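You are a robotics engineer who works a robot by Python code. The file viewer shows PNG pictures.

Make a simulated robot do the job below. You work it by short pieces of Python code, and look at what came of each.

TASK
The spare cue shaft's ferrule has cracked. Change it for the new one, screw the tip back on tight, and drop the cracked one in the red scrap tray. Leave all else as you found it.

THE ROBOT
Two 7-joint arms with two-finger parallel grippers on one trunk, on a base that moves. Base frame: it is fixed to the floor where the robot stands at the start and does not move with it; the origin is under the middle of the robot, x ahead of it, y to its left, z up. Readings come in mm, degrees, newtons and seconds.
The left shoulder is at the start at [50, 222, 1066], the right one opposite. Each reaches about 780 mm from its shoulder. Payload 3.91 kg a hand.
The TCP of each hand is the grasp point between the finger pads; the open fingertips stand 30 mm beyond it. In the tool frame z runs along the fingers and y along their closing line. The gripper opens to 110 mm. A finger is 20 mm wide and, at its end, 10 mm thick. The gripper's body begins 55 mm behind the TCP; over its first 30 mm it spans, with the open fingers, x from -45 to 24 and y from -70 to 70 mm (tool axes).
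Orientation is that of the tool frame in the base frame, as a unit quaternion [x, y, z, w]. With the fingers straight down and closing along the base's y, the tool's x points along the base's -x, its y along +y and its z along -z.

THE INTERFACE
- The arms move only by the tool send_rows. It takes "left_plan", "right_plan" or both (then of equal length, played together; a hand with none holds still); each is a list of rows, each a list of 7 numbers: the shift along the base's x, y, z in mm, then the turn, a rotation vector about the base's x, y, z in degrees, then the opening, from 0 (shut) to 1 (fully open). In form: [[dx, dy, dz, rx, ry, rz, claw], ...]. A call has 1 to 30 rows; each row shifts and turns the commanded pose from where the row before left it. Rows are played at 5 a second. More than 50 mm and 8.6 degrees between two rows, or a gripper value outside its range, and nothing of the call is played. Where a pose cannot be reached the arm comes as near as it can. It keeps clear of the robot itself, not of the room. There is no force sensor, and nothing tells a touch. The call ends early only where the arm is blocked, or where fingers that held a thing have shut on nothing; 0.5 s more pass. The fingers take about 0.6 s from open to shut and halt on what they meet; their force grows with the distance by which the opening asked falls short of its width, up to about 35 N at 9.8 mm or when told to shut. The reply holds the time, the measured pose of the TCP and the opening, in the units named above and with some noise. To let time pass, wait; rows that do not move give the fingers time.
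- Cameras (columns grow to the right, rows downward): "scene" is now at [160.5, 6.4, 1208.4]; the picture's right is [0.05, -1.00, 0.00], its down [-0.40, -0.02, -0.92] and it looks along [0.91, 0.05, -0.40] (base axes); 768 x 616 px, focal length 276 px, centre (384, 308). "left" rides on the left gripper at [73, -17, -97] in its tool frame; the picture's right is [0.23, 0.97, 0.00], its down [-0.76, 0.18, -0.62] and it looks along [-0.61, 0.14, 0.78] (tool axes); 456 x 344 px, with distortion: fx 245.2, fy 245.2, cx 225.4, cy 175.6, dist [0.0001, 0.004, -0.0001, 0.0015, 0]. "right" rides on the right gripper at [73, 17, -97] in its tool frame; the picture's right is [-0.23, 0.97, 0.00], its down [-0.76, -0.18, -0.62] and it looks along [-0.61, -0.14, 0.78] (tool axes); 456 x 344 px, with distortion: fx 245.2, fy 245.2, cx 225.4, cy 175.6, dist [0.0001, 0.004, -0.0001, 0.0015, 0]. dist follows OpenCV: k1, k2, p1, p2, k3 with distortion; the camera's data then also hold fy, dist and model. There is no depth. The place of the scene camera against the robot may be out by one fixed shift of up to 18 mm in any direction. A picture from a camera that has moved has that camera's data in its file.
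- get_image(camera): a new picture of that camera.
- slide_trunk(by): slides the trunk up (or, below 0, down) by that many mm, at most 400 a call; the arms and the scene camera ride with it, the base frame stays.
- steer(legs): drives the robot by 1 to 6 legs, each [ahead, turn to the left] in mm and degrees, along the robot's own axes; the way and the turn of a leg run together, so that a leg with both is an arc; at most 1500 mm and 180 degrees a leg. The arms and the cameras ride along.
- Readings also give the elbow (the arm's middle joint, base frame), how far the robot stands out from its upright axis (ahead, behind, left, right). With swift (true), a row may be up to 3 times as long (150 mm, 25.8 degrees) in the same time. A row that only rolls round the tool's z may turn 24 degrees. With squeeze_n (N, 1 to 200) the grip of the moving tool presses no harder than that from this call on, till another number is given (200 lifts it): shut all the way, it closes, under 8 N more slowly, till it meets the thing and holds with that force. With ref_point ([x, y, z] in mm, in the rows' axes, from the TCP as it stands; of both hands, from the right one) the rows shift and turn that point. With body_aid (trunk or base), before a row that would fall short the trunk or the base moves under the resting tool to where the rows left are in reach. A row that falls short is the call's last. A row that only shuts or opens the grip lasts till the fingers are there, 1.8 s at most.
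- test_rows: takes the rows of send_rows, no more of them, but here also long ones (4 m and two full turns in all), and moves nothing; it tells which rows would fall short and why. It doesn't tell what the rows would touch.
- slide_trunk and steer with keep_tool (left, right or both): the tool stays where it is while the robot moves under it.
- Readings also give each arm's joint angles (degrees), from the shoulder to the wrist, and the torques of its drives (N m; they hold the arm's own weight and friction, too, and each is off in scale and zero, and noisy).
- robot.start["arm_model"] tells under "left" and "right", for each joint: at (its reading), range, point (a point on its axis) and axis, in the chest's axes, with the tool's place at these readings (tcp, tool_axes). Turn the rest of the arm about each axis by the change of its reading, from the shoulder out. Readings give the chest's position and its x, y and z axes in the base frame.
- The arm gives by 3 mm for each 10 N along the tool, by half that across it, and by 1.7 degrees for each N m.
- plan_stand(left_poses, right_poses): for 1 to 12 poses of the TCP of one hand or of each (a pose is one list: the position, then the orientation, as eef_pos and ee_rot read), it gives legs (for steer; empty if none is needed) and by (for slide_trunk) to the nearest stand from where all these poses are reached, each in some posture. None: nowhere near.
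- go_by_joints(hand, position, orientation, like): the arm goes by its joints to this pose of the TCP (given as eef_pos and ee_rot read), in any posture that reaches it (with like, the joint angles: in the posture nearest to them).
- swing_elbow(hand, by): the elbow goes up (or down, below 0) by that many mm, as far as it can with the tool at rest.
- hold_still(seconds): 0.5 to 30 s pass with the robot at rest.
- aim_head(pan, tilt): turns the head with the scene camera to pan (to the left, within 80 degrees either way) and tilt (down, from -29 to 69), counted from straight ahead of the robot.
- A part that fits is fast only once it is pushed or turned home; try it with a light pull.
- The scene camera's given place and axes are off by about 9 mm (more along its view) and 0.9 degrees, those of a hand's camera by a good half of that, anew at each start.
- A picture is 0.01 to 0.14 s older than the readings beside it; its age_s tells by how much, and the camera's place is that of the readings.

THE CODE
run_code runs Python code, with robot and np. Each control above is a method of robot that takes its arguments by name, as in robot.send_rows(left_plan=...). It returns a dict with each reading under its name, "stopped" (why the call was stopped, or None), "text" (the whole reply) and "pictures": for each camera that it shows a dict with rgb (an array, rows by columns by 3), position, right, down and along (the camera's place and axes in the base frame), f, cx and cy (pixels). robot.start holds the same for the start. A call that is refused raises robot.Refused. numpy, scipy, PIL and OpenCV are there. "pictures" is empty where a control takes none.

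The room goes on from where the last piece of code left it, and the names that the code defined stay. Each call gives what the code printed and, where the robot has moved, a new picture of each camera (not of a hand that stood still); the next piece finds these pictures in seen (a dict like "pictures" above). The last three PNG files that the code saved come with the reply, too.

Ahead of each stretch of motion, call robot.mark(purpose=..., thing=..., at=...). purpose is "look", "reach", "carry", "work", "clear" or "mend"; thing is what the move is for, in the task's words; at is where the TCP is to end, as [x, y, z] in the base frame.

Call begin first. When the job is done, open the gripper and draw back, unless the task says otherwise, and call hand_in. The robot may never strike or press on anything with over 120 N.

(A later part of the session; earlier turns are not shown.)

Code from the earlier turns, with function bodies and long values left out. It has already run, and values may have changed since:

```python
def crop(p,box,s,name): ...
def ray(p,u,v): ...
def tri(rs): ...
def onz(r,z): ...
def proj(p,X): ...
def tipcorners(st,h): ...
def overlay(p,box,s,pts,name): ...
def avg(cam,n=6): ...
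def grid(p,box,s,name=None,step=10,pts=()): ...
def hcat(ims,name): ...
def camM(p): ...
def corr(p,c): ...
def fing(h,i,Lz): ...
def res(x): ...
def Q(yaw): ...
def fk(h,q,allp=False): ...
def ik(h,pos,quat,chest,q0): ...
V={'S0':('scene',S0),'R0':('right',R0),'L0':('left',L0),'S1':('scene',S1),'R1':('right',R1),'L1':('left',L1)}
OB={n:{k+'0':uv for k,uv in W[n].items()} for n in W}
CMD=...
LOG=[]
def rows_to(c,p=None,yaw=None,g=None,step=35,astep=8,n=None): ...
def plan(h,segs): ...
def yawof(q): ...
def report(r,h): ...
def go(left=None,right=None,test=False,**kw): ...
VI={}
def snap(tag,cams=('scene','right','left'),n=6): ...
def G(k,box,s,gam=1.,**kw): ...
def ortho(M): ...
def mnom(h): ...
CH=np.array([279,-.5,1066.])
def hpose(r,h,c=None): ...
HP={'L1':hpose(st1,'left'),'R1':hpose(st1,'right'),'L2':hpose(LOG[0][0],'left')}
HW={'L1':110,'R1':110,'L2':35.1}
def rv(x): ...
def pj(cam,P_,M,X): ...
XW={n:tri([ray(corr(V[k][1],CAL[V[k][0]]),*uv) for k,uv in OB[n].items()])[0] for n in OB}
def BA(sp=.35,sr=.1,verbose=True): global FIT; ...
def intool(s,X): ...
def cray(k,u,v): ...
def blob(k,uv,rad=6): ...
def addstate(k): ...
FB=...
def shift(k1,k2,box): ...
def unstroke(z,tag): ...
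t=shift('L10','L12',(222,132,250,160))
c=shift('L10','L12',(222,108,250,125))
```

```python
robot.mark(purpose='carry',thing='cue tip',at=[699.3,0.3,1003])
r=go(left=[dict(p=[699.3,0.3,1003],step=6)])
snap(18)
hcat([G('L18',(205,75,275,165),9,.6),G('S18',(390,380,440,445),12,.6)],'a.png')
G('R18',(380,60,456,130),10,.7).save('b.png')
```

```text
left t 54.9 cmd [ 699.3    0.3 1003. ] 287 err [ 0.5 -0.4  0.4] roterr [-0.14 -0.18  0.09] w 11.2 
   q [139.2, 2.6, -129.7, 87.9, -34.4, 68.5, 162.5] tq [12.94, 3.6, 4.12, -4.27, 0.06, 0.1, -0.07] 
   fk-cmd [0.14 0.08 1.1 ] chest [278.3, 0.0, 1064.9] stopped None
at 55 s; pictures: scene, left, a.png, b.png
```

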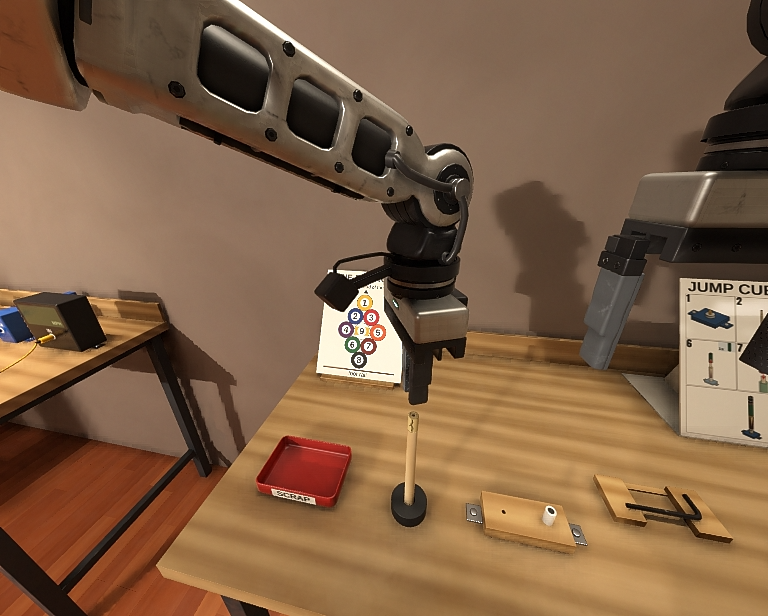

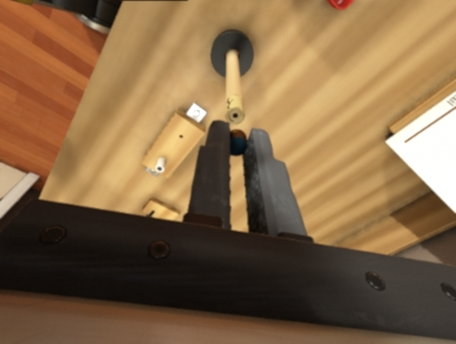

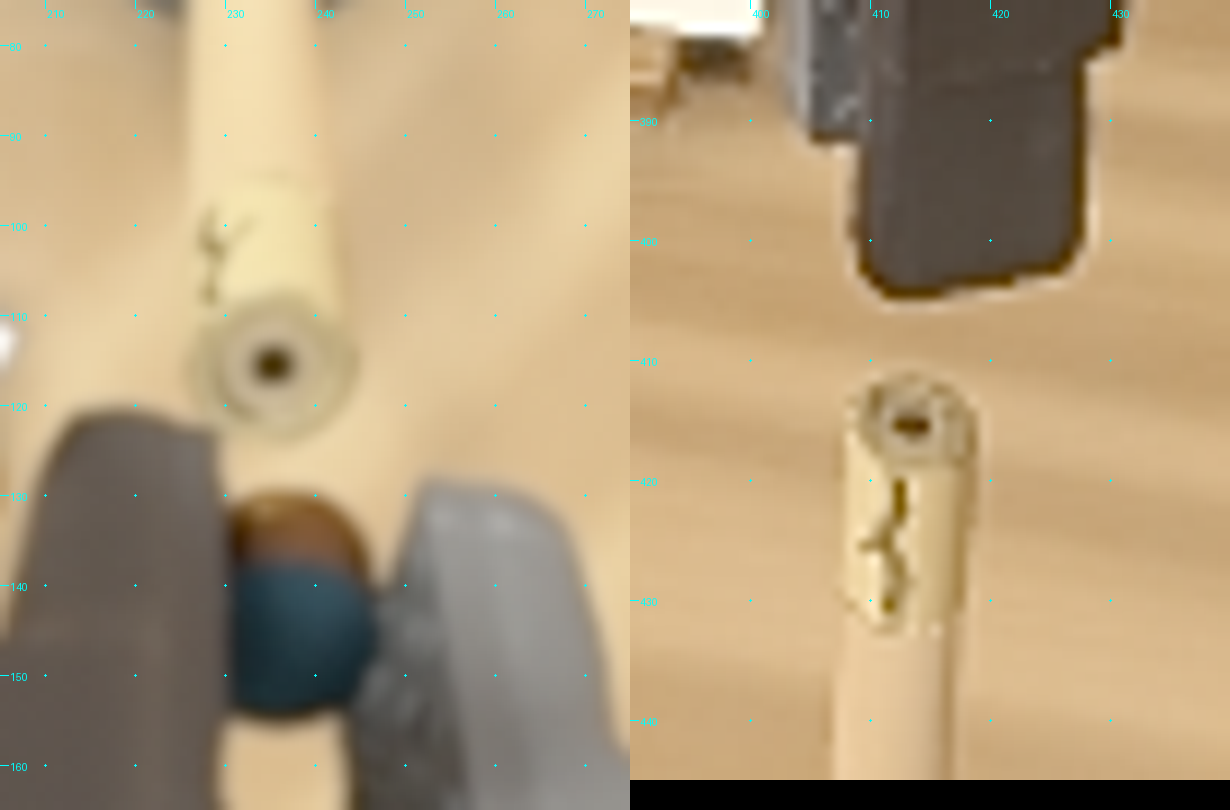

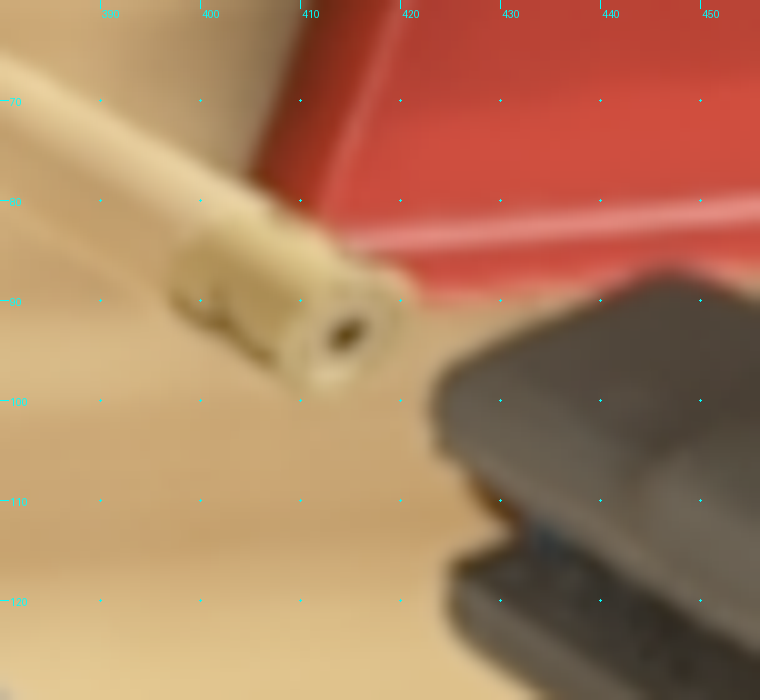

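```python
addstate('L18')
OB['ten']={'L18':blob('L18',(235.3,115.5),4),'S1':blob('S18',(413.3,415.4),3),'R1':blob('R18',(414.6,93.4),4)}
OB['hole']['L18']=blob('L18',(181,136));OB['ferr']['L18']=blob('L18',(159,169),4)
print(OB['ten'],OB['hole']['L18'],OB['ferr']['L18'])
BA();print(intool('L18',XW['ten']))
go(left=[dict(p=[690,320,1040],n=10)],right=[dict(p=[699.3,0.3,995],g=.25,n=10),dict(p=[735,140,990]),dict(p=[735,150,825])],test=True)
```

```text
{'L18': (np.float64(235.38800969613024), np.float64(115.60340230283092)), 'S1': (np.float64(413.0333978702808), np.float64(415.14773582876194)), 'R1': (np.float64(414.7740703851262), np.float64(93.51245019920319))} (np.float64(181.1773501577287), np.float64(136.48763406940066)) (np.float64(159.64459171378257), np.float64(168.81522847344516))
mL [-5.24  1.27  1.74 -0.02 -0.27 -0.38] [0.32 1.24 1.58 0.11 0.11 0.09]
mR [ 3.    0.25  3.11 -0.06  0.5   0.15] [0.47 1.26 1.58 0.14 0.15 0.1 ]
S [-12.95   4.15  10.18  -0.72  -0.64  -0.03] [0.72 1.89 0.95 0.1  0.11 0.09]
b [0.56 0.36 0.  ] [0.66 0.87 0.08]
f [28.6   9.68  1.07] [1.96 0.09 0.13]
ferr [ 683.53 -187.38  801.08] [0.56 0.65 2.18]
collar [698.32   0.83 780.54] [0.57 0.48 2.22]
hole [ 691.32 -132.    779.05] [0.55 0.59 2.21]
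bfl [ 670.31 -102.1   778.02] [0.77 0.74 2.49]
bfr [ 655.83 -210.27  778.86] [0.84 0.98 2.54]
bbr [ 704.73 -217.43  778.79] [1.06 1.09 2.66]
floor [697.3    0.23   5.45] [2.95 2.32 4.82]
tcorner [612.74 320.65 757.88] [1.29 1.91 4.05]
tip [699.18   0.44 952.28] [0.36 0.28 2.02]
bbl [ 719.02 -108.81  778.45] [0.97 0.85 2.65]
ten [699.44   0.73 943.52] [0.39 0.32 2.02]
L1 [-0.09 -0.05  0.25 -0.05  0.06 -0.02]
R1 [-0.05  0.1   0.08  0.05 -0.01 -0.01]
L2 [ 0.08  0.08 -0.22 -0.05 -0.05  0.  ]
L3 [ 0.14 -0.11 -0.1   0.07 -0.    0.  ]
L18 [-0.09 -0.03 -0.   -0.04 -0.01  0.02]
rms 0.592227729530471 [('bfrL0', array([ 0.52, -3.02])), ('tcornerL0', array([0.33, 3.46]))]
[ 0.54 -0.   60.58]
20 every row is in reach
at 55 s; pictures: scene
```

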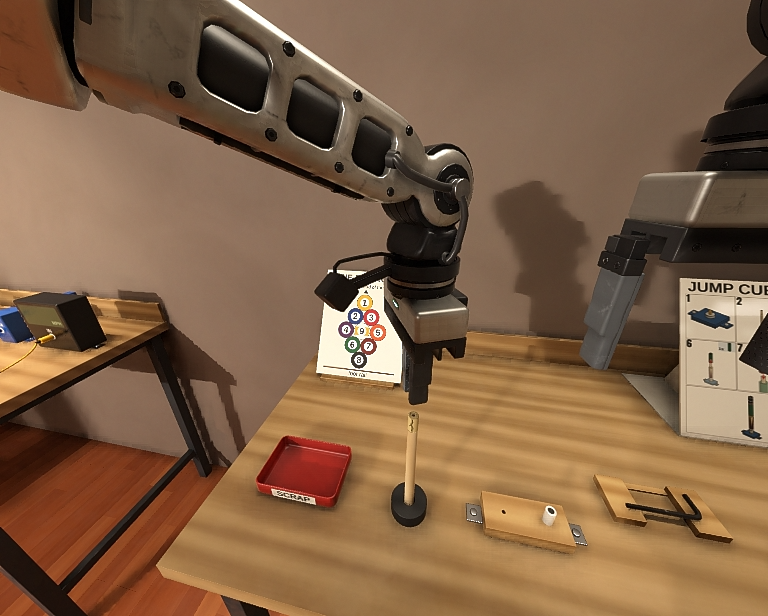

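```python
robot.mark(purpose='reach',thing='cracked ferrule',at=[699.3,0.5,990])
r=go(left=[dict(p=[690,320,1040],n=9)],right=[dict(p=[699.3,0.5,990],g=.25,n=9)])
snap(19)
hcat([G('R19',(175,40,270,175),7,.6),G('S19',(385,380,445,445),10,.6)],'a.png')
G('R19',(0,60,170,170),6).save('b.png')
```

```text
left t 57.1 cmd [ 690.  320. 1040.] 287 err [ 1.2 -2.4 -0.6] roterr [-0.3  -0.21  0.09] w 11.2 
   q [143.0, 58.1, -127.7, 99.9, -63.4, 95.0, 141.2] tq [10.51, -7.28, 6.27, -1.94, -0.09, -0.01, 0.01] 
   fk-cmd [-0.83 -0.09  0.74] chest [278.4, -0.1, 1064.7] stopped None
right t 57.1 cmd [699.3   0.5 990. ] 0.0 err [-1.4  0.6 -1.6] roterr [ 0.    0.   -0.11] w 27.9 
   q [109.2, 13.2, -92.5, 88.5, -71.4, 92.4, -104.7] tq [17.9, 1.48, 7.67, -2.52, -0.02, -0.13, -0.1] 
   fk-cmd [-0.53  1.5   0.56] chest [278.4, -0.1, 1064.7] stopped None
at 57 s; pictures: scene, right, left, a.png, b.png
```

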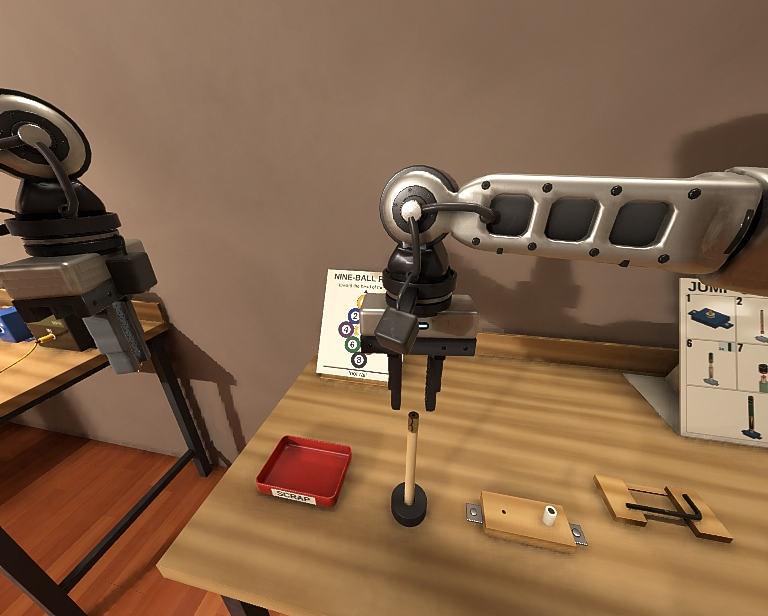

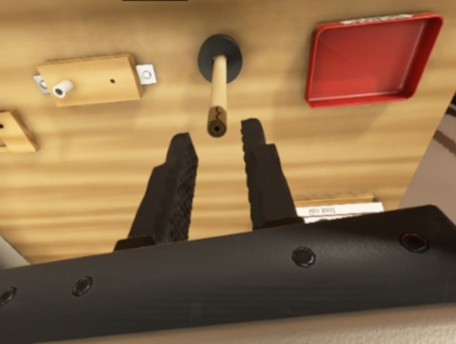

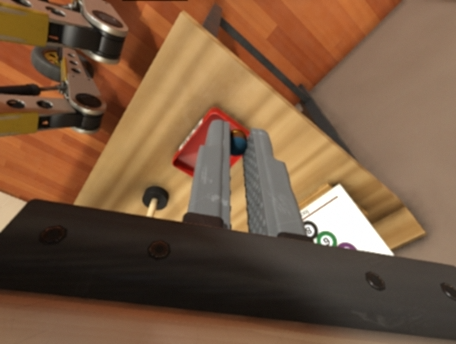

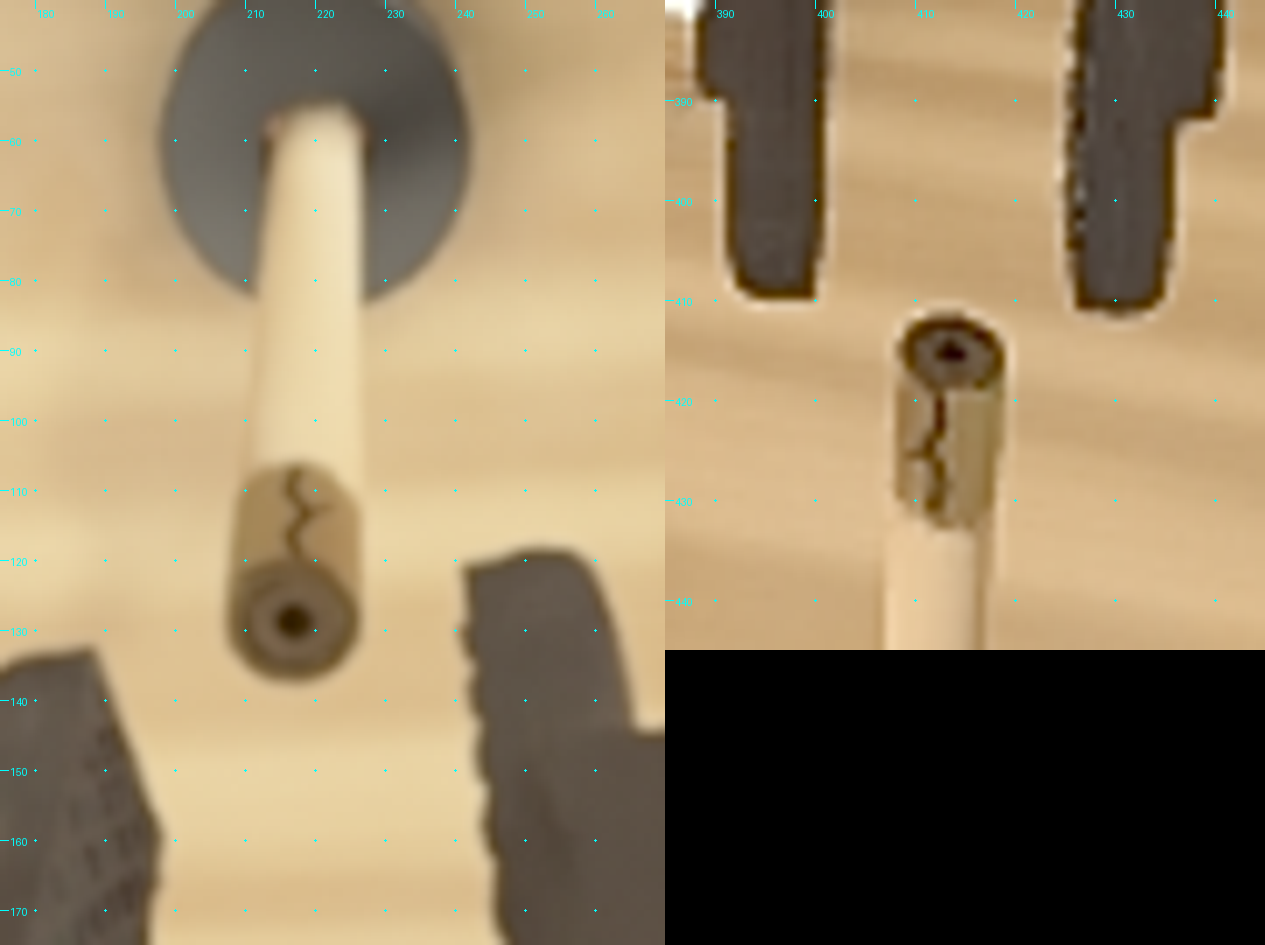

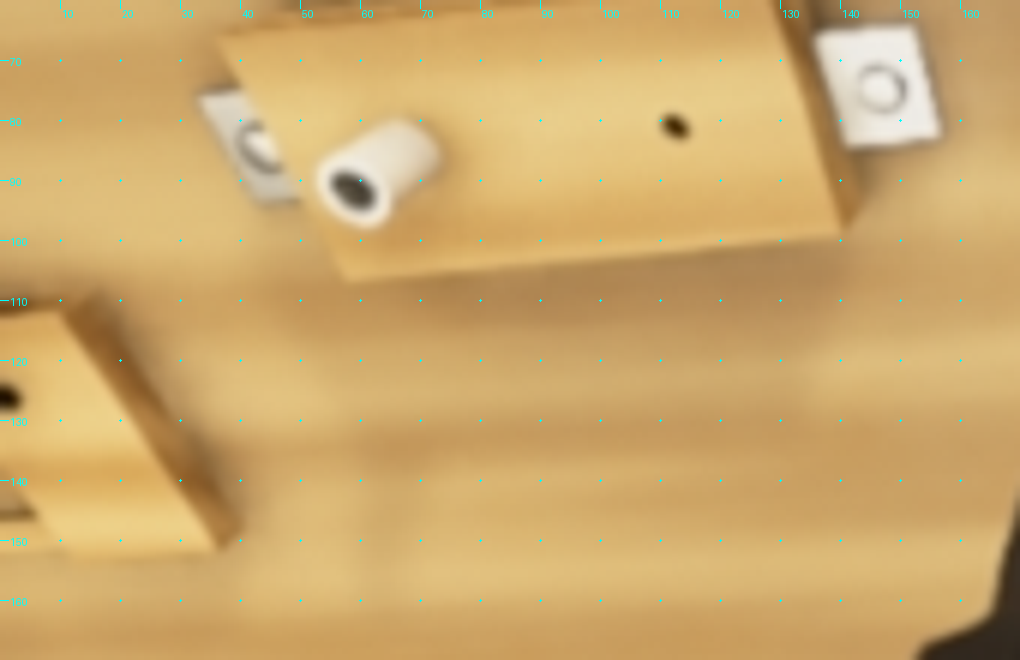

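```python
addstate('R19')
OB['ten']['R19']=blob('R19',(216.8,128.7),4);OB['hole']['R19']=blob('R19',(112.5,81));OB['ferr']['R19']=blob('R19',(58.8,91.8),6)
OB['collar']['R19']=(220,60.3);OB['bbr']['R19']=(57.5,106.7);OB['bbl']['R19']=(140.3,98.8);OB['bfr']['R19']=(36.3,66.5)
OB['bfr'].pop('L0');OB['tcorner'].pop('L0')
FB+=[('R19','R19',1,1,(240.7,120.6)),('R19','R19',1,-1,(188.6,132.2)),('R19','R19',-1,-1,(198.5,159.3)),('S1','R19',1,1,(400,410)),('S1','R19',1,-1,(425.8,411.1))]
BA();print(intool('R19',XW['ten']))
for uv in [(315,28),(445,13),(412,98),(305,106)]: print(onz(cray('R19',*uv),785))
for uv in [(255,483),(333,500),(352,445),(287,434)]: print(onz(cray('S1',*uv),785))
```

```text
mL [-5.24  1.32  1.97  0.   -0.26 -0.41] [0.31 1.24 1.58 0.1  0.11 0.09]
mR [ 3.17  0.16  3.18 -0.09  0.44  0.19] [0.34 1.25 1.57 0.13 0.12 0.09]
S [-13.1    4.07  10.33  -0.7   -0.59   0.01] [0.7  1.89 0.95 0.1  0.11 0.09]
b [ 0.36 -0.02  0.05] [0.63 0.86 0.08]
f [28.57  9.66  1.02] [1.97 0.08 0.11]
ferr [ 683.78 -187.44  800.93] [0.51 0.61 2.13]
collar [698.37   0.87 780.61] [0.52 0.43 2.18]
hole [ 691.52 -132.03  778.99] [0.51 0.55 2.16]
bfl [ 670.47 -102.1   778.03] [0.75 0.72 2.45]
bfr [ 656.02 -210.51  778.17] [0.7  0.92 2.38]
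bbr [ 704.68 -217.44  779.06] [0.87 1.02 2.48]
floor [697.47   0.24   5.51] [2.92 2.26 4.8 ]
tcorner [612.25 318.69 762.32] [1.34 2.31 4.42]
tip [699.34   0.42 952.29] [0.34 0.26 2.01]
bbl [ 719.33 -108.9   778.41] [0.86 0.81 2.58]
ten [699.62   0.6  943.7 ] [0.36 0.26 2.02]
L1 [-0.07 -0.08  0.25 -0.07  0.05 -0.01]
R1 [-0.06  0.13  0.12  0.07 -0.    0.02]
L2 [ 0.16  0.09 -0.15 -0.04 -0.06  0.01]
L3 [ 0.23 -0.1  -0.03  0.07 -0.01  0.01]
L18 [ 0.04 -0.12  0.05 -0.03 -0.02  0.02]
R19 [-0.31  0.07 -0.24 -0.01  0.   -0.05]
rms 0.49325052605386654 []
[-1.12 -1.46 46.62]
[689.4  106.61 785.  ]
[706.76 235.66 785.  ]
[795.04 224.6  785.  ]
[774.71  93.98 785.  ]
[707.01 233.78 785.  ]
[689.46 109.56 785.  ]
[781.78  97.45 785.  ]
[797.96 219.29 785.  ]
at 57 s; pictures: none, as the robot has not moved
```

```python
robot.mark(purpose='reach',thing='cracked ferrule',at=[700.1,-0.6,957])
r=go(right=[dict(p=[700.1,-0.6,957],g=.21,step=12)])
snap(20)
addstate('R20')
p_,M_=HP['R20'];cam_=('hand',p_+M_@FIT['m']['R'][0],M_@FIT['m']['R'][1])
for n,rad in(('ten',4),('hole',6),('ferr',6)):
    uv=pj(*cam_,XW[n]);OB[n]['R20']=blob('R20',uv,rad);print(n,uv,OB[n]['R20'])
BA(verbose=False);print(intool('R20',XW['ten']),FIT['h']['R20'])
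hcat([G('R20',(175,90,270,185),8,.6),G('S20',(385,390,445,455),10,.6)],'a.png')
```

```text
right t 58.1 cmd [700.1  -0.6 957. ] 0.0 err [-0.2 -0.2 -1.6] roterr [ 0.    0.11 -0.23] w 22.0 
   q [106.0, 13.9, -94.5, 90.7, -74.4, 89.2, -103.9] tq [17.39, 1.64, 7.51, -1.96, -0.05, -0.04, -0.07] 
   fk-cmd [-0.53  0.97  0.19] chest [278.4, 0.1, 1064.7] stopped None
ten [218.4  155.87] (np.float64(218.2694244352752), np.float64(155.7870130778376))
hole [102.73  89.78] (np.float64(102.85095497953616), np.float64(89.61538881309686))
ferr [ 42.85 101.93] (np.float64(42.9451002597751), np.float64(101.90060313226346))
[-0.04  0.17 13.54] [ 0.03  0.02  0.03 -0.02 -0.   -0.  ]
at 58 s; pictures: scene, right, a.png
```

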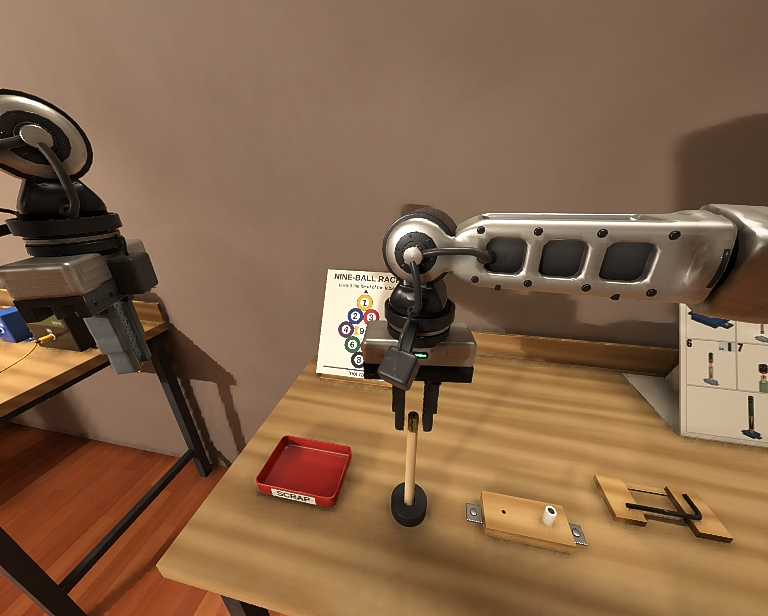

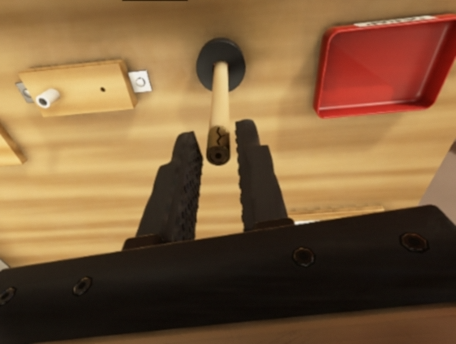

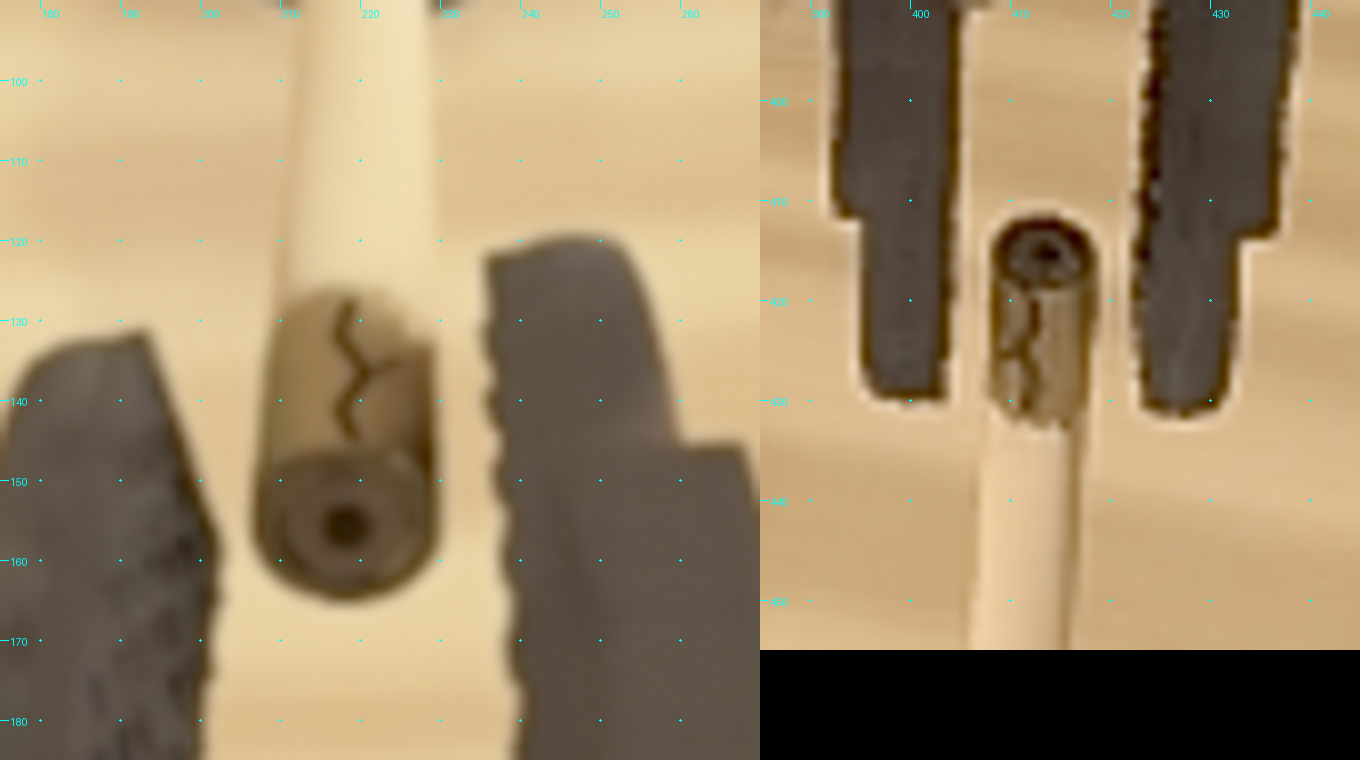

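```python
def fkerr(r,h): return fk(h,r[h+'_joint angles'])[0]+CH-CMD[h]['p']
robot.mark(purpose='work',thing='cracked ferrule',at=[700.1,-0.6,992])
r=go(right=[dict(g=0)])
snap(21,('right','scene'))
r=go(right=[dict(p=[700.1,-0.6,965],step=3)])
snap(22,('right','scene'));tag=22
if fkerr(r,'right')[2]>-5:
    r=go(right=[dict(p=[700.1,-0.6,992],step=6)])
    snap(23,('right','scene'));tag=23
hcat([G('R21',(185,100,255,175),7,.6),G('R%d'%tag,(185,100,255,175),7,.6),G('S%d'%tag,(390,380,440,445),8,.6)],'a.png')
```

```text
right t 58.7 cmd [700.1  -0.6 957. ] 0.0 err [-0.1 -0.3 -1.6] roterr [ 0.    0.11 -0.23] w 11.7 
   q [106.0, 13.9, -94.5, 90.7, -74.5, 89.2, -103.9] tq [17.89, 0.55, 7.76, -1.8, 0.09, 0.0, -0.03] 
   fk-cmd [-0.21  0.9   0.19] chest [278.4, 0.1, 1064.7] stopped None
right t 59.6 cmd [700.1  -0.6 965. ] 0.0 err [-0.1 -0.1  0.4] roterr [ 0.11  0.11 -0.11] w 11.7 
   q [106.7, 14.0, -93.9, 90.3, -73.8, 90.1, -104.2] tq [17.94, 2.14, 8.04, -1.62, -0.03, 0.11, -0.04] 
   fk-cmd [ 0.03 -0.18  0.49] chest [278.4, 0.1, 1064.7] stopped None
right t 60.9 cmd [700.1  -0.6 992. ] 0.0 err [ 0.  -0.6 -0.6] roterr [ 0.    0.11 -0.11] w 11.7 
   q [108.9, 13.6, -91.9, 88.4, -71.6, 93.0, -105.0] tq [17.66, 0.55, 7.67, -2.08, 0.13, 0.04, -0.07] 
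   fk-cmd [-0.22  0.13  0.34] chest [278.3, 0.0, 1064.7] stopped None
at 61 s; pictures: scene, right, a.png
```

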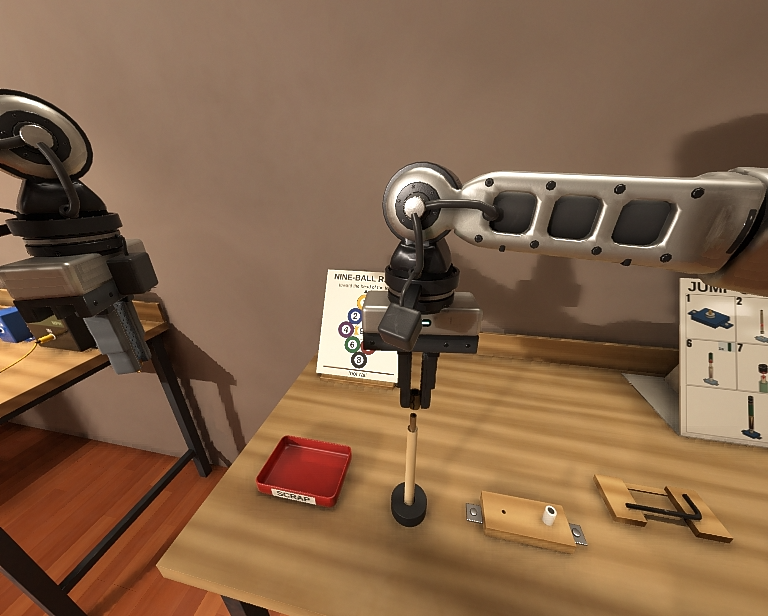

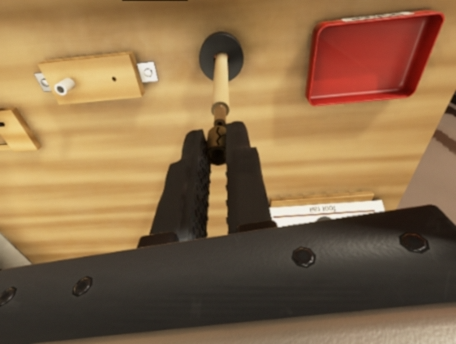

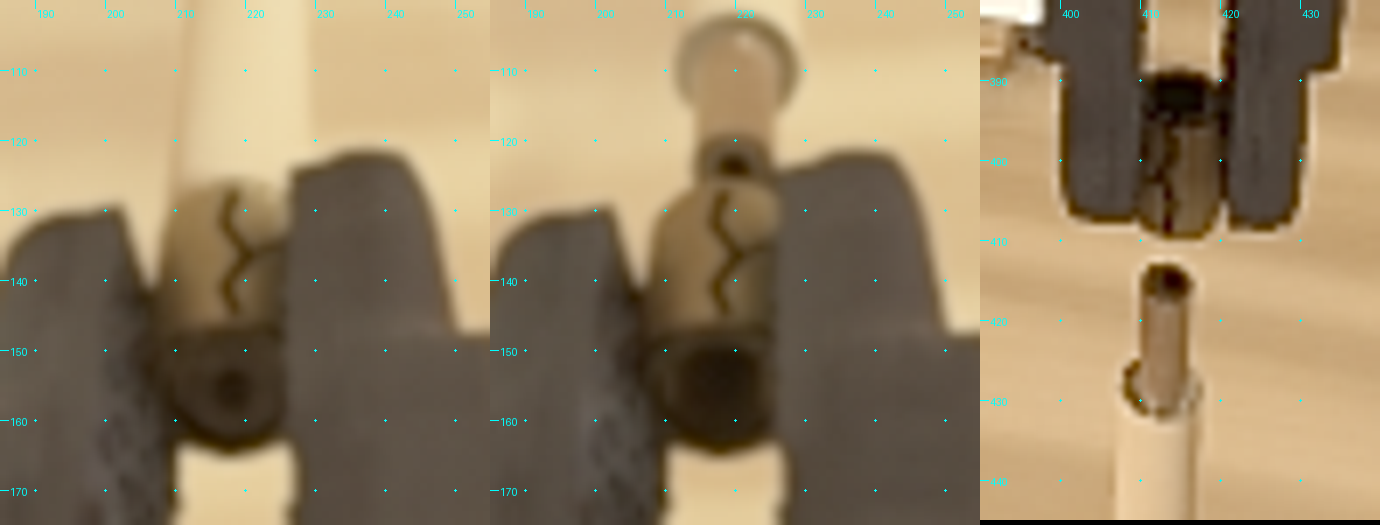

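```python
def sim(h,pts,q=None):
    q=np.array(LOG[-1][0][h+'_joint angles']) if q is None else q;p=CMD[h]['p']
    for P_ in pts:
        for s in np.linspace(0,1,6)[1:]:
            pp=p+(np.array(P_)-p)*s;q,e=ik(h,pp,Q(CMD[h]['yaw']),CH,q);a=fk(h,q,1)[2];el,wr=a[3]+CH,a[5]+CH
            t=np.clip((XW['ten']-el)@(wr-el)/((wr-el)@(wr-el)),0,1)
        print(pp,q.round(),round(e,1),'elbow',el,'dist',np.linalg.norm(el+t*(wr-el)-XW['ten']).round(),t.round(2));p=np.array(P_,float)
sim('right',[[715,95,990],[728,145,930],[730,152,815]])
go(right=[dict(p=[715,95,990]),dict(p=[728,145,930]),dict(p=[730,152,815])],test=True)
```

```text
[715.  95. 990.] [ 108.   -6.  -92.   66.  -72.   94. -108.] 0.0 elbow [ 608.89 -172.44 1155.91] dist 229.0 0.61
[728. 145. 930.] [ 101.  -17.  -96.   51.  -75.   89. -112.] 0.0 elbow [ 602.03 -114.8  1118.53] dist 180.0 0.5
[730. 152. 815.] [  89.  -20. -104.   47.  -81.   79. -113.] 0.0 elbow [ 601.26 -101.34 1056.07] dist 96.0 0.53
10 every row is in reach
at 61 s; pictures: scene
```

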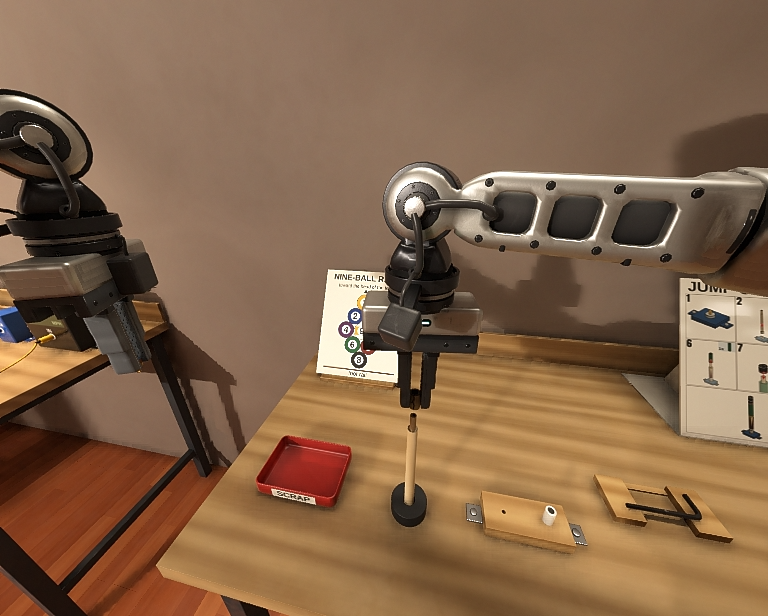

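```python
robot.mark(purpose='carry',thing='cracked ferrule',at=[730,150,812])
r=go(right=[dict(p=[715,95,990]),dict(p=[728,145,930],step=40),dict(p=[730,150,850])])
a=fk('right',r['right_joint angles'],1)[2];el,wr=a[3]+CH,a[5]+CH
t=np.clip((XW['ten']-el)@(wr-el)/((wr-el)@(wr-el)),0,1);dist=np.linalg.norm(el+t*(wr-el)-XW['ten']);print(el,dist)
if dist>115 and not r['stopped'] and np.abs(fkerr(r,'right')).max()<4:
    r=go(right=[dict(p=[730,150,812],step=20)])
snap(24)
G('S24',(240,370,460,540),5).save('a.png')
```

```text
right t 62.9 cmd [730. 150. 850.] 0.0 err [ 1.8 -0.4 -1.8] roterr [ 0.    0.11 -0.11] w 11.7 
   q [92.3, -19.0, -100.8, 49.6, -80.8, 82.6, -112.2] tq [17.94, -0.17, 5.87, -1.18, 0.04, -0.1, -0.1] 
   fk-cmd [ 0.47  0.27 -0.28] chest [278.4, 0.1, 1064.7] stopped None
[ 603.91 -107.29 1073.3 ] 118.91171501660912
right t 63.9 cmd [730. 150. 812.] 0.0 err [ 0.3  0.2 -0.6] roterr [ 0.    0.11 -0.11] w 11.7 
   q [88.2, -19.7, -103.3, 48.1, -82.7, 79.4, -112.6] tq [18.96, 0.0, 6.17, -0.53, 0.13, -0.04, 0.03] 
   fk-cmd [0.12 0.04 0.59] chest [278.4, 0.0, 1064.7] stopped None
at 64 s; pictures: scene, right, a.png
```

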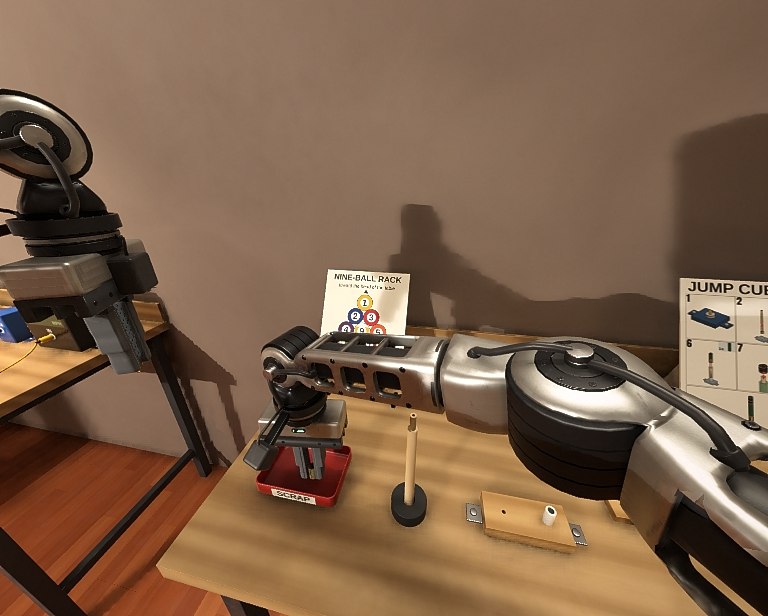

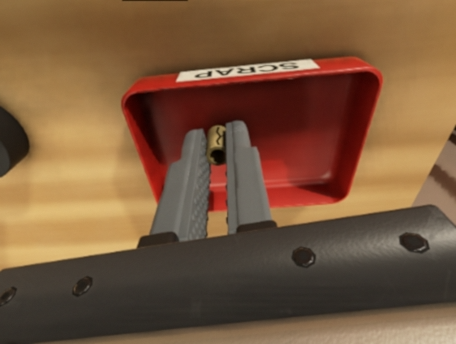

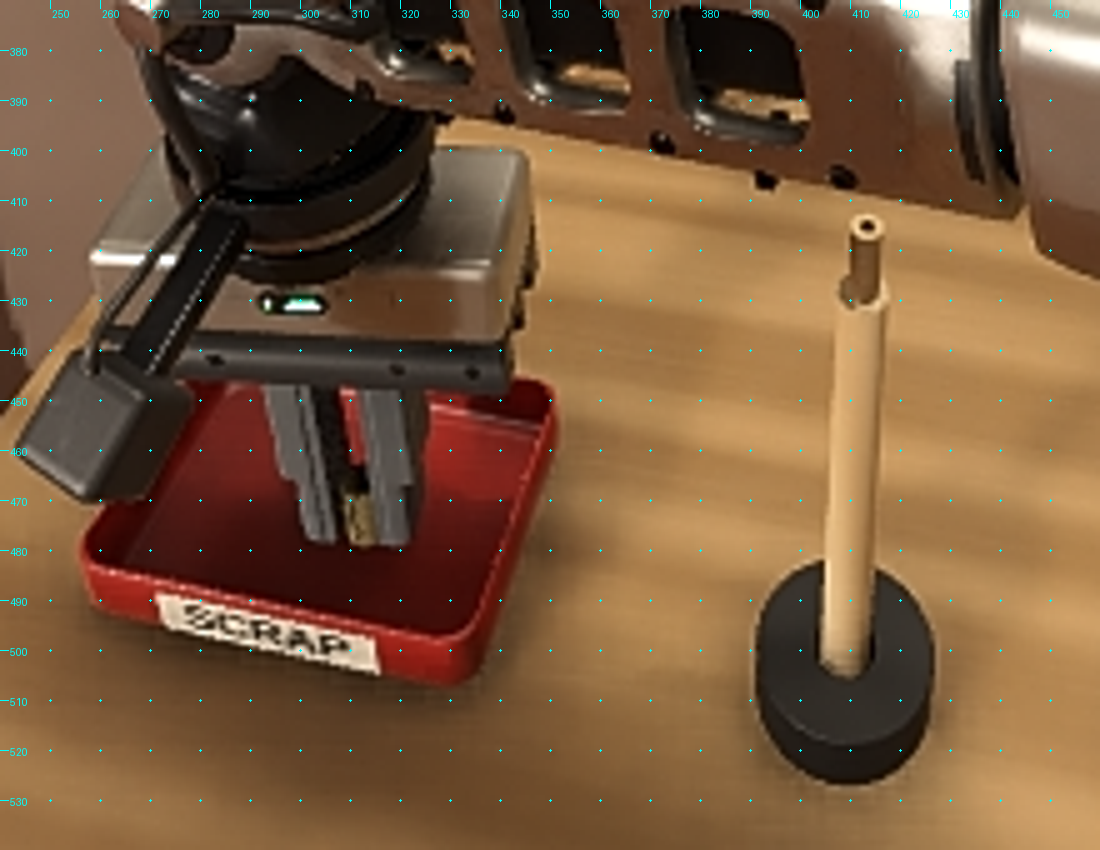

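```python
robot.mark(purpose='clear',thing='cracked ferrule',at=[730,150,812])
r=go(right=[dict(g=.25)])
robot.mark(purpose='reach',thing='new ferrule',at=[684.2,-188,846])
r=go(right=[dict(p=[725,140,940],step=40),dict(p=[712,80,1005],step=45),dict(p=[692,-90,1005],step=45),dict(p=[685,-170,945],step=40),dict(p=[684.2,-188,846])])
snap(25)
def addR(k,items):
    addstate(k);p_,M_=HP[k];cam_=('hand',p_+M_@FIT['m'][k[0]][0],M_@FIT['m'][k[0]][1])
    for n,rad in items:
        uv=pj(*cam_,XW[n]);OB[n][k]=blob(k,uv,rad);print(n,uv,np.array(OB[n][k]))
    return cam_
cam_=addR('R25',[('hole',8)])
G('R25',(150,65,340,175),7,pts=[pj(*cam_,XW['ferr']+[6.25*np.cos(a),6.25*np.sin(a),z]) for a in np.linspace(0,6.28,24) for z in(0,-22)]).save('a.png')
G('S25',(520,465,600,540),10).save('b.png')
```

```text
right t 64.4 cmd [730. 150. 812.] 0.0 err [ 0.4  0.1 -0.5] roterr [ 0.    0.11 -0.11] w 27.6 
   q [88.2, -19.7, -103.4, 48.1, -82.7, 79.4, -112.6] tq [18.14, -0.23, 5.97, -0.77, 0.1, -0.02, -0.05] 
   fk-cmd [ 0.25 -0.36  0.21] chest [278.4, 0.0, 1064.7] stopped None
right t 68.2 cmd [ 684.2 -188.   846. ] 0.0 err [ 0.1 -0.1 -0.2] roterr [ 0.    0.11 -0.11] w 27.6 
   q [94.9, 48.7, -102.0, 112.6, -90.2, 81.0, -116.4] tq [16.04, 0.08, 8.08, 0.53, 0.15, 0.05, -0.01] 
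   fk-cmd [ 0.23  0.73 -0.78] chest [278.2, 1.0, 1067.0] stopped None
hole [300.02 105.36] [301.57 105.35]
at 68 s; pictures: scene, right, a.png, b.png
```

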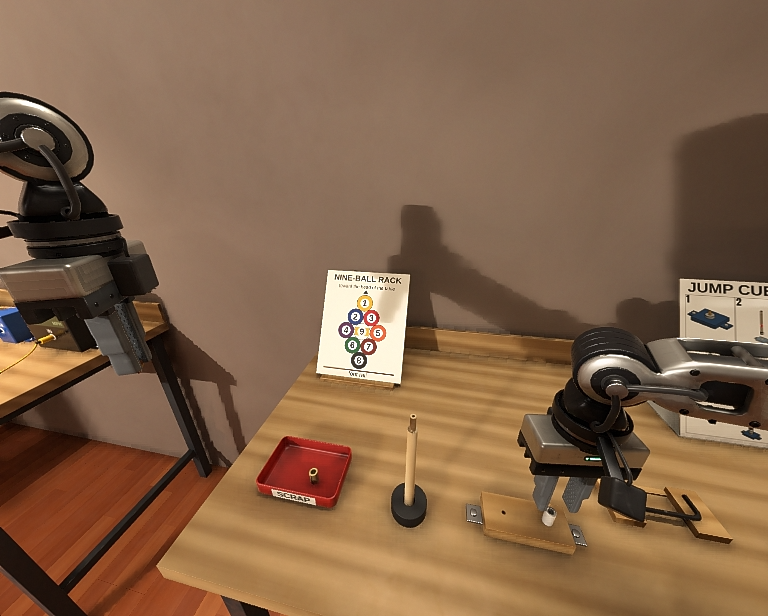

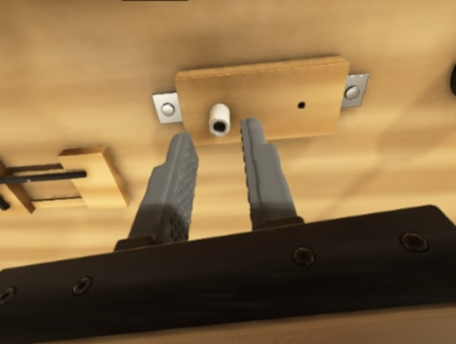

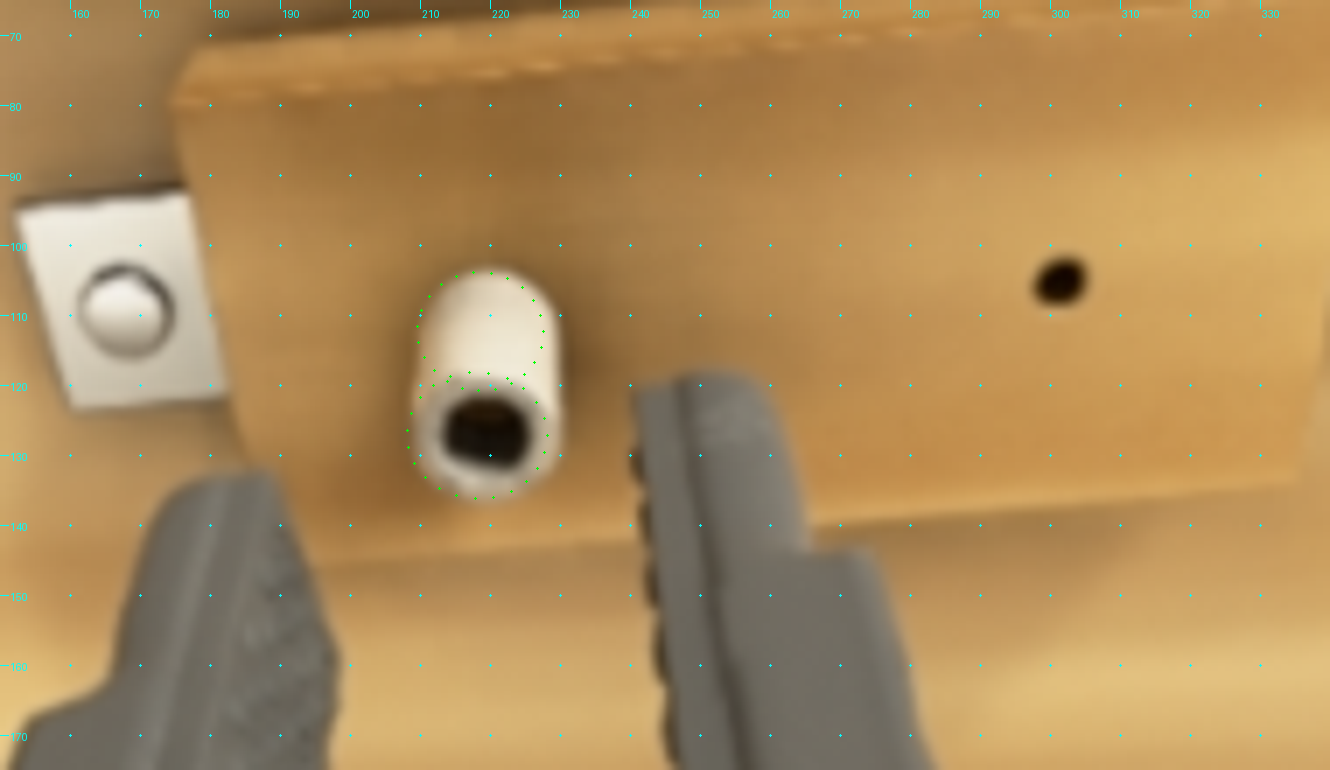

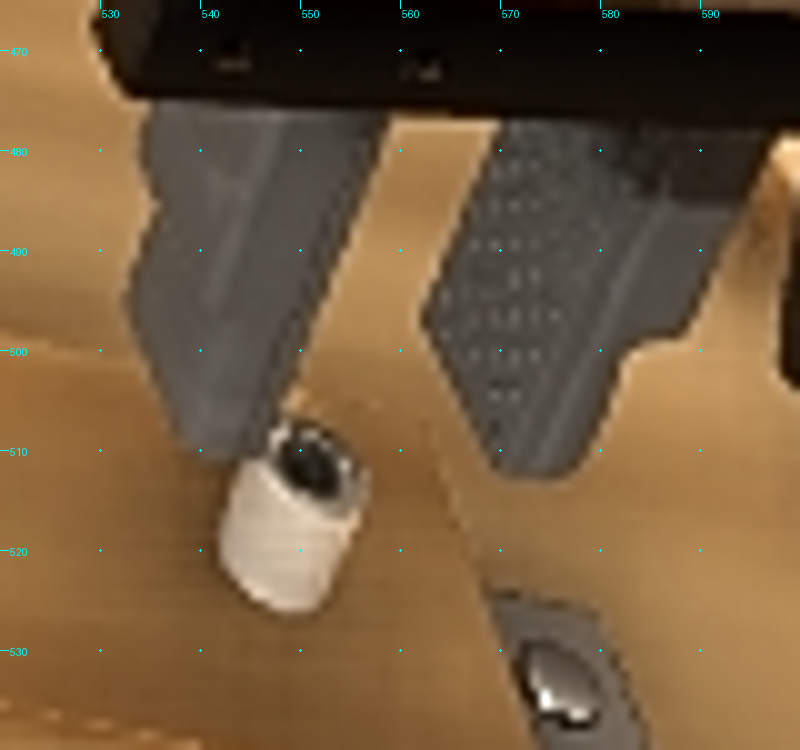

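```python
for t in [2,3,6,8,9,13,17,18,19,20,23,24,25]:
    k='S%d'%t;r_=VI[k][0]
    print(t,shift('S1',k,(388,480,430,530))[0],shift('S1',k,(150,540,200,590))[0],r_['chest position'],r_['trunk travel left (down, up)'],r_['head pan, tilt'],r_['chest axes'][2],V[k][1]['position'])
print(shift('S24','S25',(85,300,160,380)),shift('S19','S24',(85,300,160,380)))
print(shift('L24','L25',(135,180,175,215)),shift('L19','L25',(135,180,175,215)),shift('L19','L25',(232,132,243,158)),shift('L18','L25',(232,132,243,158)))
for t in(19,23,24,25): print(VI['S%d'%t][0]['left_joint angles'])
```

```text
2 [0.18 0.52] [-0.17  0.53] [279.2, -0.4, 1066.1] [-308.0, 175.0] [3.0, 23.7] [-0.0001, 0.0002, 1.0] [ 439.7    6.2 1208.3]
3 [-0.04  0.52] [-0.48  0.78] [279.3, -0.6, 1066.1] [-308.0, 175.0] [3.0, 23.7] [0.0001, 0.0, 1.0] [ 439.8    5.9 1208.3]
6 [-0.01  0.83] [-0.14  0.84] [278.5, -0.7, 1066.7] [-308.0, 175.0] [3.0, 23.7] [0.0, 0.0, 1.0] [ 439.8    6.  1209.1]
8 [0.03 0.36] [-0.56  0.65] [279.7, -0.0, 1064.7] [-308.0, 175.0] [3.0, 23.7] [-0.0001, 0.0, 1.0] [ 439.7    6.  1207.9]
9 [-0.07  0.8 ] [-0.35  0.85] [280.5, -1.1, 1066.2] [-308.0, 175.0] [3.0, 23.7] [0.0005, 0.0, 1.0] [ 440.2    5.9 1208.7]
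13 [0.02 0.84] [-0.42  0.95] [280.3, -1.1, 1064.8] [-308.0, 175.0] [3.0, 23.7] [0.0006, 0.0, 1.0] [ 440.3    6.  1208.8]
17 [-0.01  0.38] [-0.36  0.47] [278.4, 0.0, 1064.9] [-308.0, 175.0] [3.0, 23.7] [0.0, 0.0, 1.0] [ 439.8    5.9 1208. ]
18 [0.02 0.4 ] [-0.3   0.43] [278.3, 0.0, 1064.9] [-308.0, 175.0] [3.0, 23.7] [-0.0001, 0.0, 1.0] [ 439.7    6.  1208.1]
19 [0.09 0.52] [-0.24  0.22] [278.4, -0.1, 1064.7] [-308.0, 175.0] [3.0, 23.7] [0.0, -0.0002, 1.0] [ 439.8    5.8 1207.9]
20 [-0.03  0.61] [-0.36  0.31] [278.4, 0.1, 1064.7] [-308.0, 175.0] [3.0, 23.7] [0.0, 0.0, 1.0] [ 439.8    6.  1207.9]
23 [-0.    0.54] [-0.31  0.26] [278.3, 0.0, 1064.7] [-308.0, 175.0] [3.0, 23.7] [-0.0001, 0.0, 1.0] [ 439.7    6.  1207.9]
24 [-0.05  0.43] [-0.3   0.25] [278.4, 0.0, 1064.7] [-308.0, 175.0] [3.0, 23.7] [0.0, 0.0, 1.0] [ 439.8    6.  1207.9]
25 [0.06 0.86] [0.11 0.78] [278.2, 1.0, 1067.0] [-308.0, 175.0] [3.0, 23.7] [0.0, 0.0001, 1.0] [ 439.7    6.1 1209.3]
(array([0.4 , 0.44]), 0.987) (array([ 0.57, -0.05]), 0.991)
(array([ 0.5 , -0.85]), 0.568) (array([0.04, 0.39]), 0.939) (array([-0.05, -0.02]), 0.995) (array([0.05, 1.58]), 0.86)
[143.0, 58.1, -127.7, 99.9, -63.4, 95.0, 141.2]
[143.0, 58.0, -127.7, 100.0, -63.4, 94.9, 141.3]
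[143.0, 58.0, -127.7, 100.0, -63.4, 94.9, 141.3]
[142.8, 58.1, -127.8, 100.1, -63.6, 94.7, 141.3]
at 68 s; pictures: none, as the robot has not moved
```

```python
def chest_of(k):
    s='S'+k[1:]
    return CH+[0,0,V[s][1]['position'][2]-1208.2]
def addstate(k):
    h='left' if k[0]=='L' else 'right';p,M=hpose(VI[k][0],h);HP[k]=(p-CH+chest_of(k),M);HW[k]=VI[k][0][h+'_width']
for k in list(HP):
    if k[1:]!='1': addstate(k)
FB=[(k,s,a,b,(uv[0],uv[1]-.5) if (k=='S1' and s[1:]!='1') else uv) for k,s,a,b,uv in FB]
OB['ten']['S1']=(413.2,414.7)
OB['ferr']['R25']=(219.7,127.3);OB['bfr']['R25']=(174.2,80);OB['bbl']['R25']=(335.3,134)
FB+=[('S1','R25',-1,-1,(562,495.7)),('S1','R25',1,-1,(569.5,511.5))]
BA(sp=.4);print(intool('R25',XW['ferr']),intool('R20',XW['ten']),intool('R19',XW['ten']))
hcat([G(k,(215,110,265,165),8,.6) for k in('L17','L18','L25')],'a.png')
```

```text
mL [-5.25  1.3   2.1   0.02 -0.26 -0.42] [0.29 1.24 1.58 0.1  0.1  0.09]
mR [ 3.16  0.16  3.34 -0.07  0.43  0.17] [0.31 1.25 1.57 0.12 0.11 0.09]
S [-12.94   4.83  10.36  -0.64  -0.65  -0.02] [0.67 1.88 0.95 0.09 0.1  0.08]
b [ 0.74 -0.12  0.04] [0.58 0.86 0.08]
f [28.62  9.64  1.  ] [1.97 0.08 0.11]
ferr [ 683.71 -186.9   801.49] [0.42 0.41 2.07]
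collar [698.2    1.   781.11] [0.47 0.36 2.12]
hole [ 691.34 -131.5   779.77] [0.4  0.37 2.06]
bfl [ 670.38 -101.8   778.53] [0.72 0.65 2.4 ]
bfr [ 656.01 -210.24  778.5 ] [0.56 0.66 2.31]
bbr [ 704.57 -216.87  779.62] [0.81 0.91 2.42]
floor [698.26   0.55   6.14] [2.82 2.13 4.83]
tcorner [612.18 318.64 761.81] [1.34 2.31 4.39]
tip [699.27   0.53 952.4 ] [0.33 0.24 2.01]
bbl [ 718.95 -108.18  780.1 ] [0.63 0.48 2.2 ]
ten [699.43   0.64 944.04] [0.35 0.23 2.01]
L1 [-0.17 -0.08  0.13 -0.07  0.03  0.01]
R1 [-0.04  0.32  0.06  0.13 -0.04  0.04]
L2 [ 0.18  0.18 -0.11 -0.04 -0.05  0.01]
L3 [ 0.26 -0.01  0.02  0.07 -0.    0.  ]
L18 [ 0.01 -0.25  0.08 -0.03 -0.01  0.02]
R19 [-0.22  0.08 -0.05 -0.    0.01 -0.05]
R20 [ 0.17  0.    0.19 -0.03  0.01 -0.02]
R25 [-0.2  -0.26 -0.35 -0.04  0.02  0.01]
rms 0.48036474081562597 []
[ 0.54  0.61 44.48] [ 0.29  0.24 13.05] [-0.85 -1.45 46.18]
at 68 s; pictures: a.png
```

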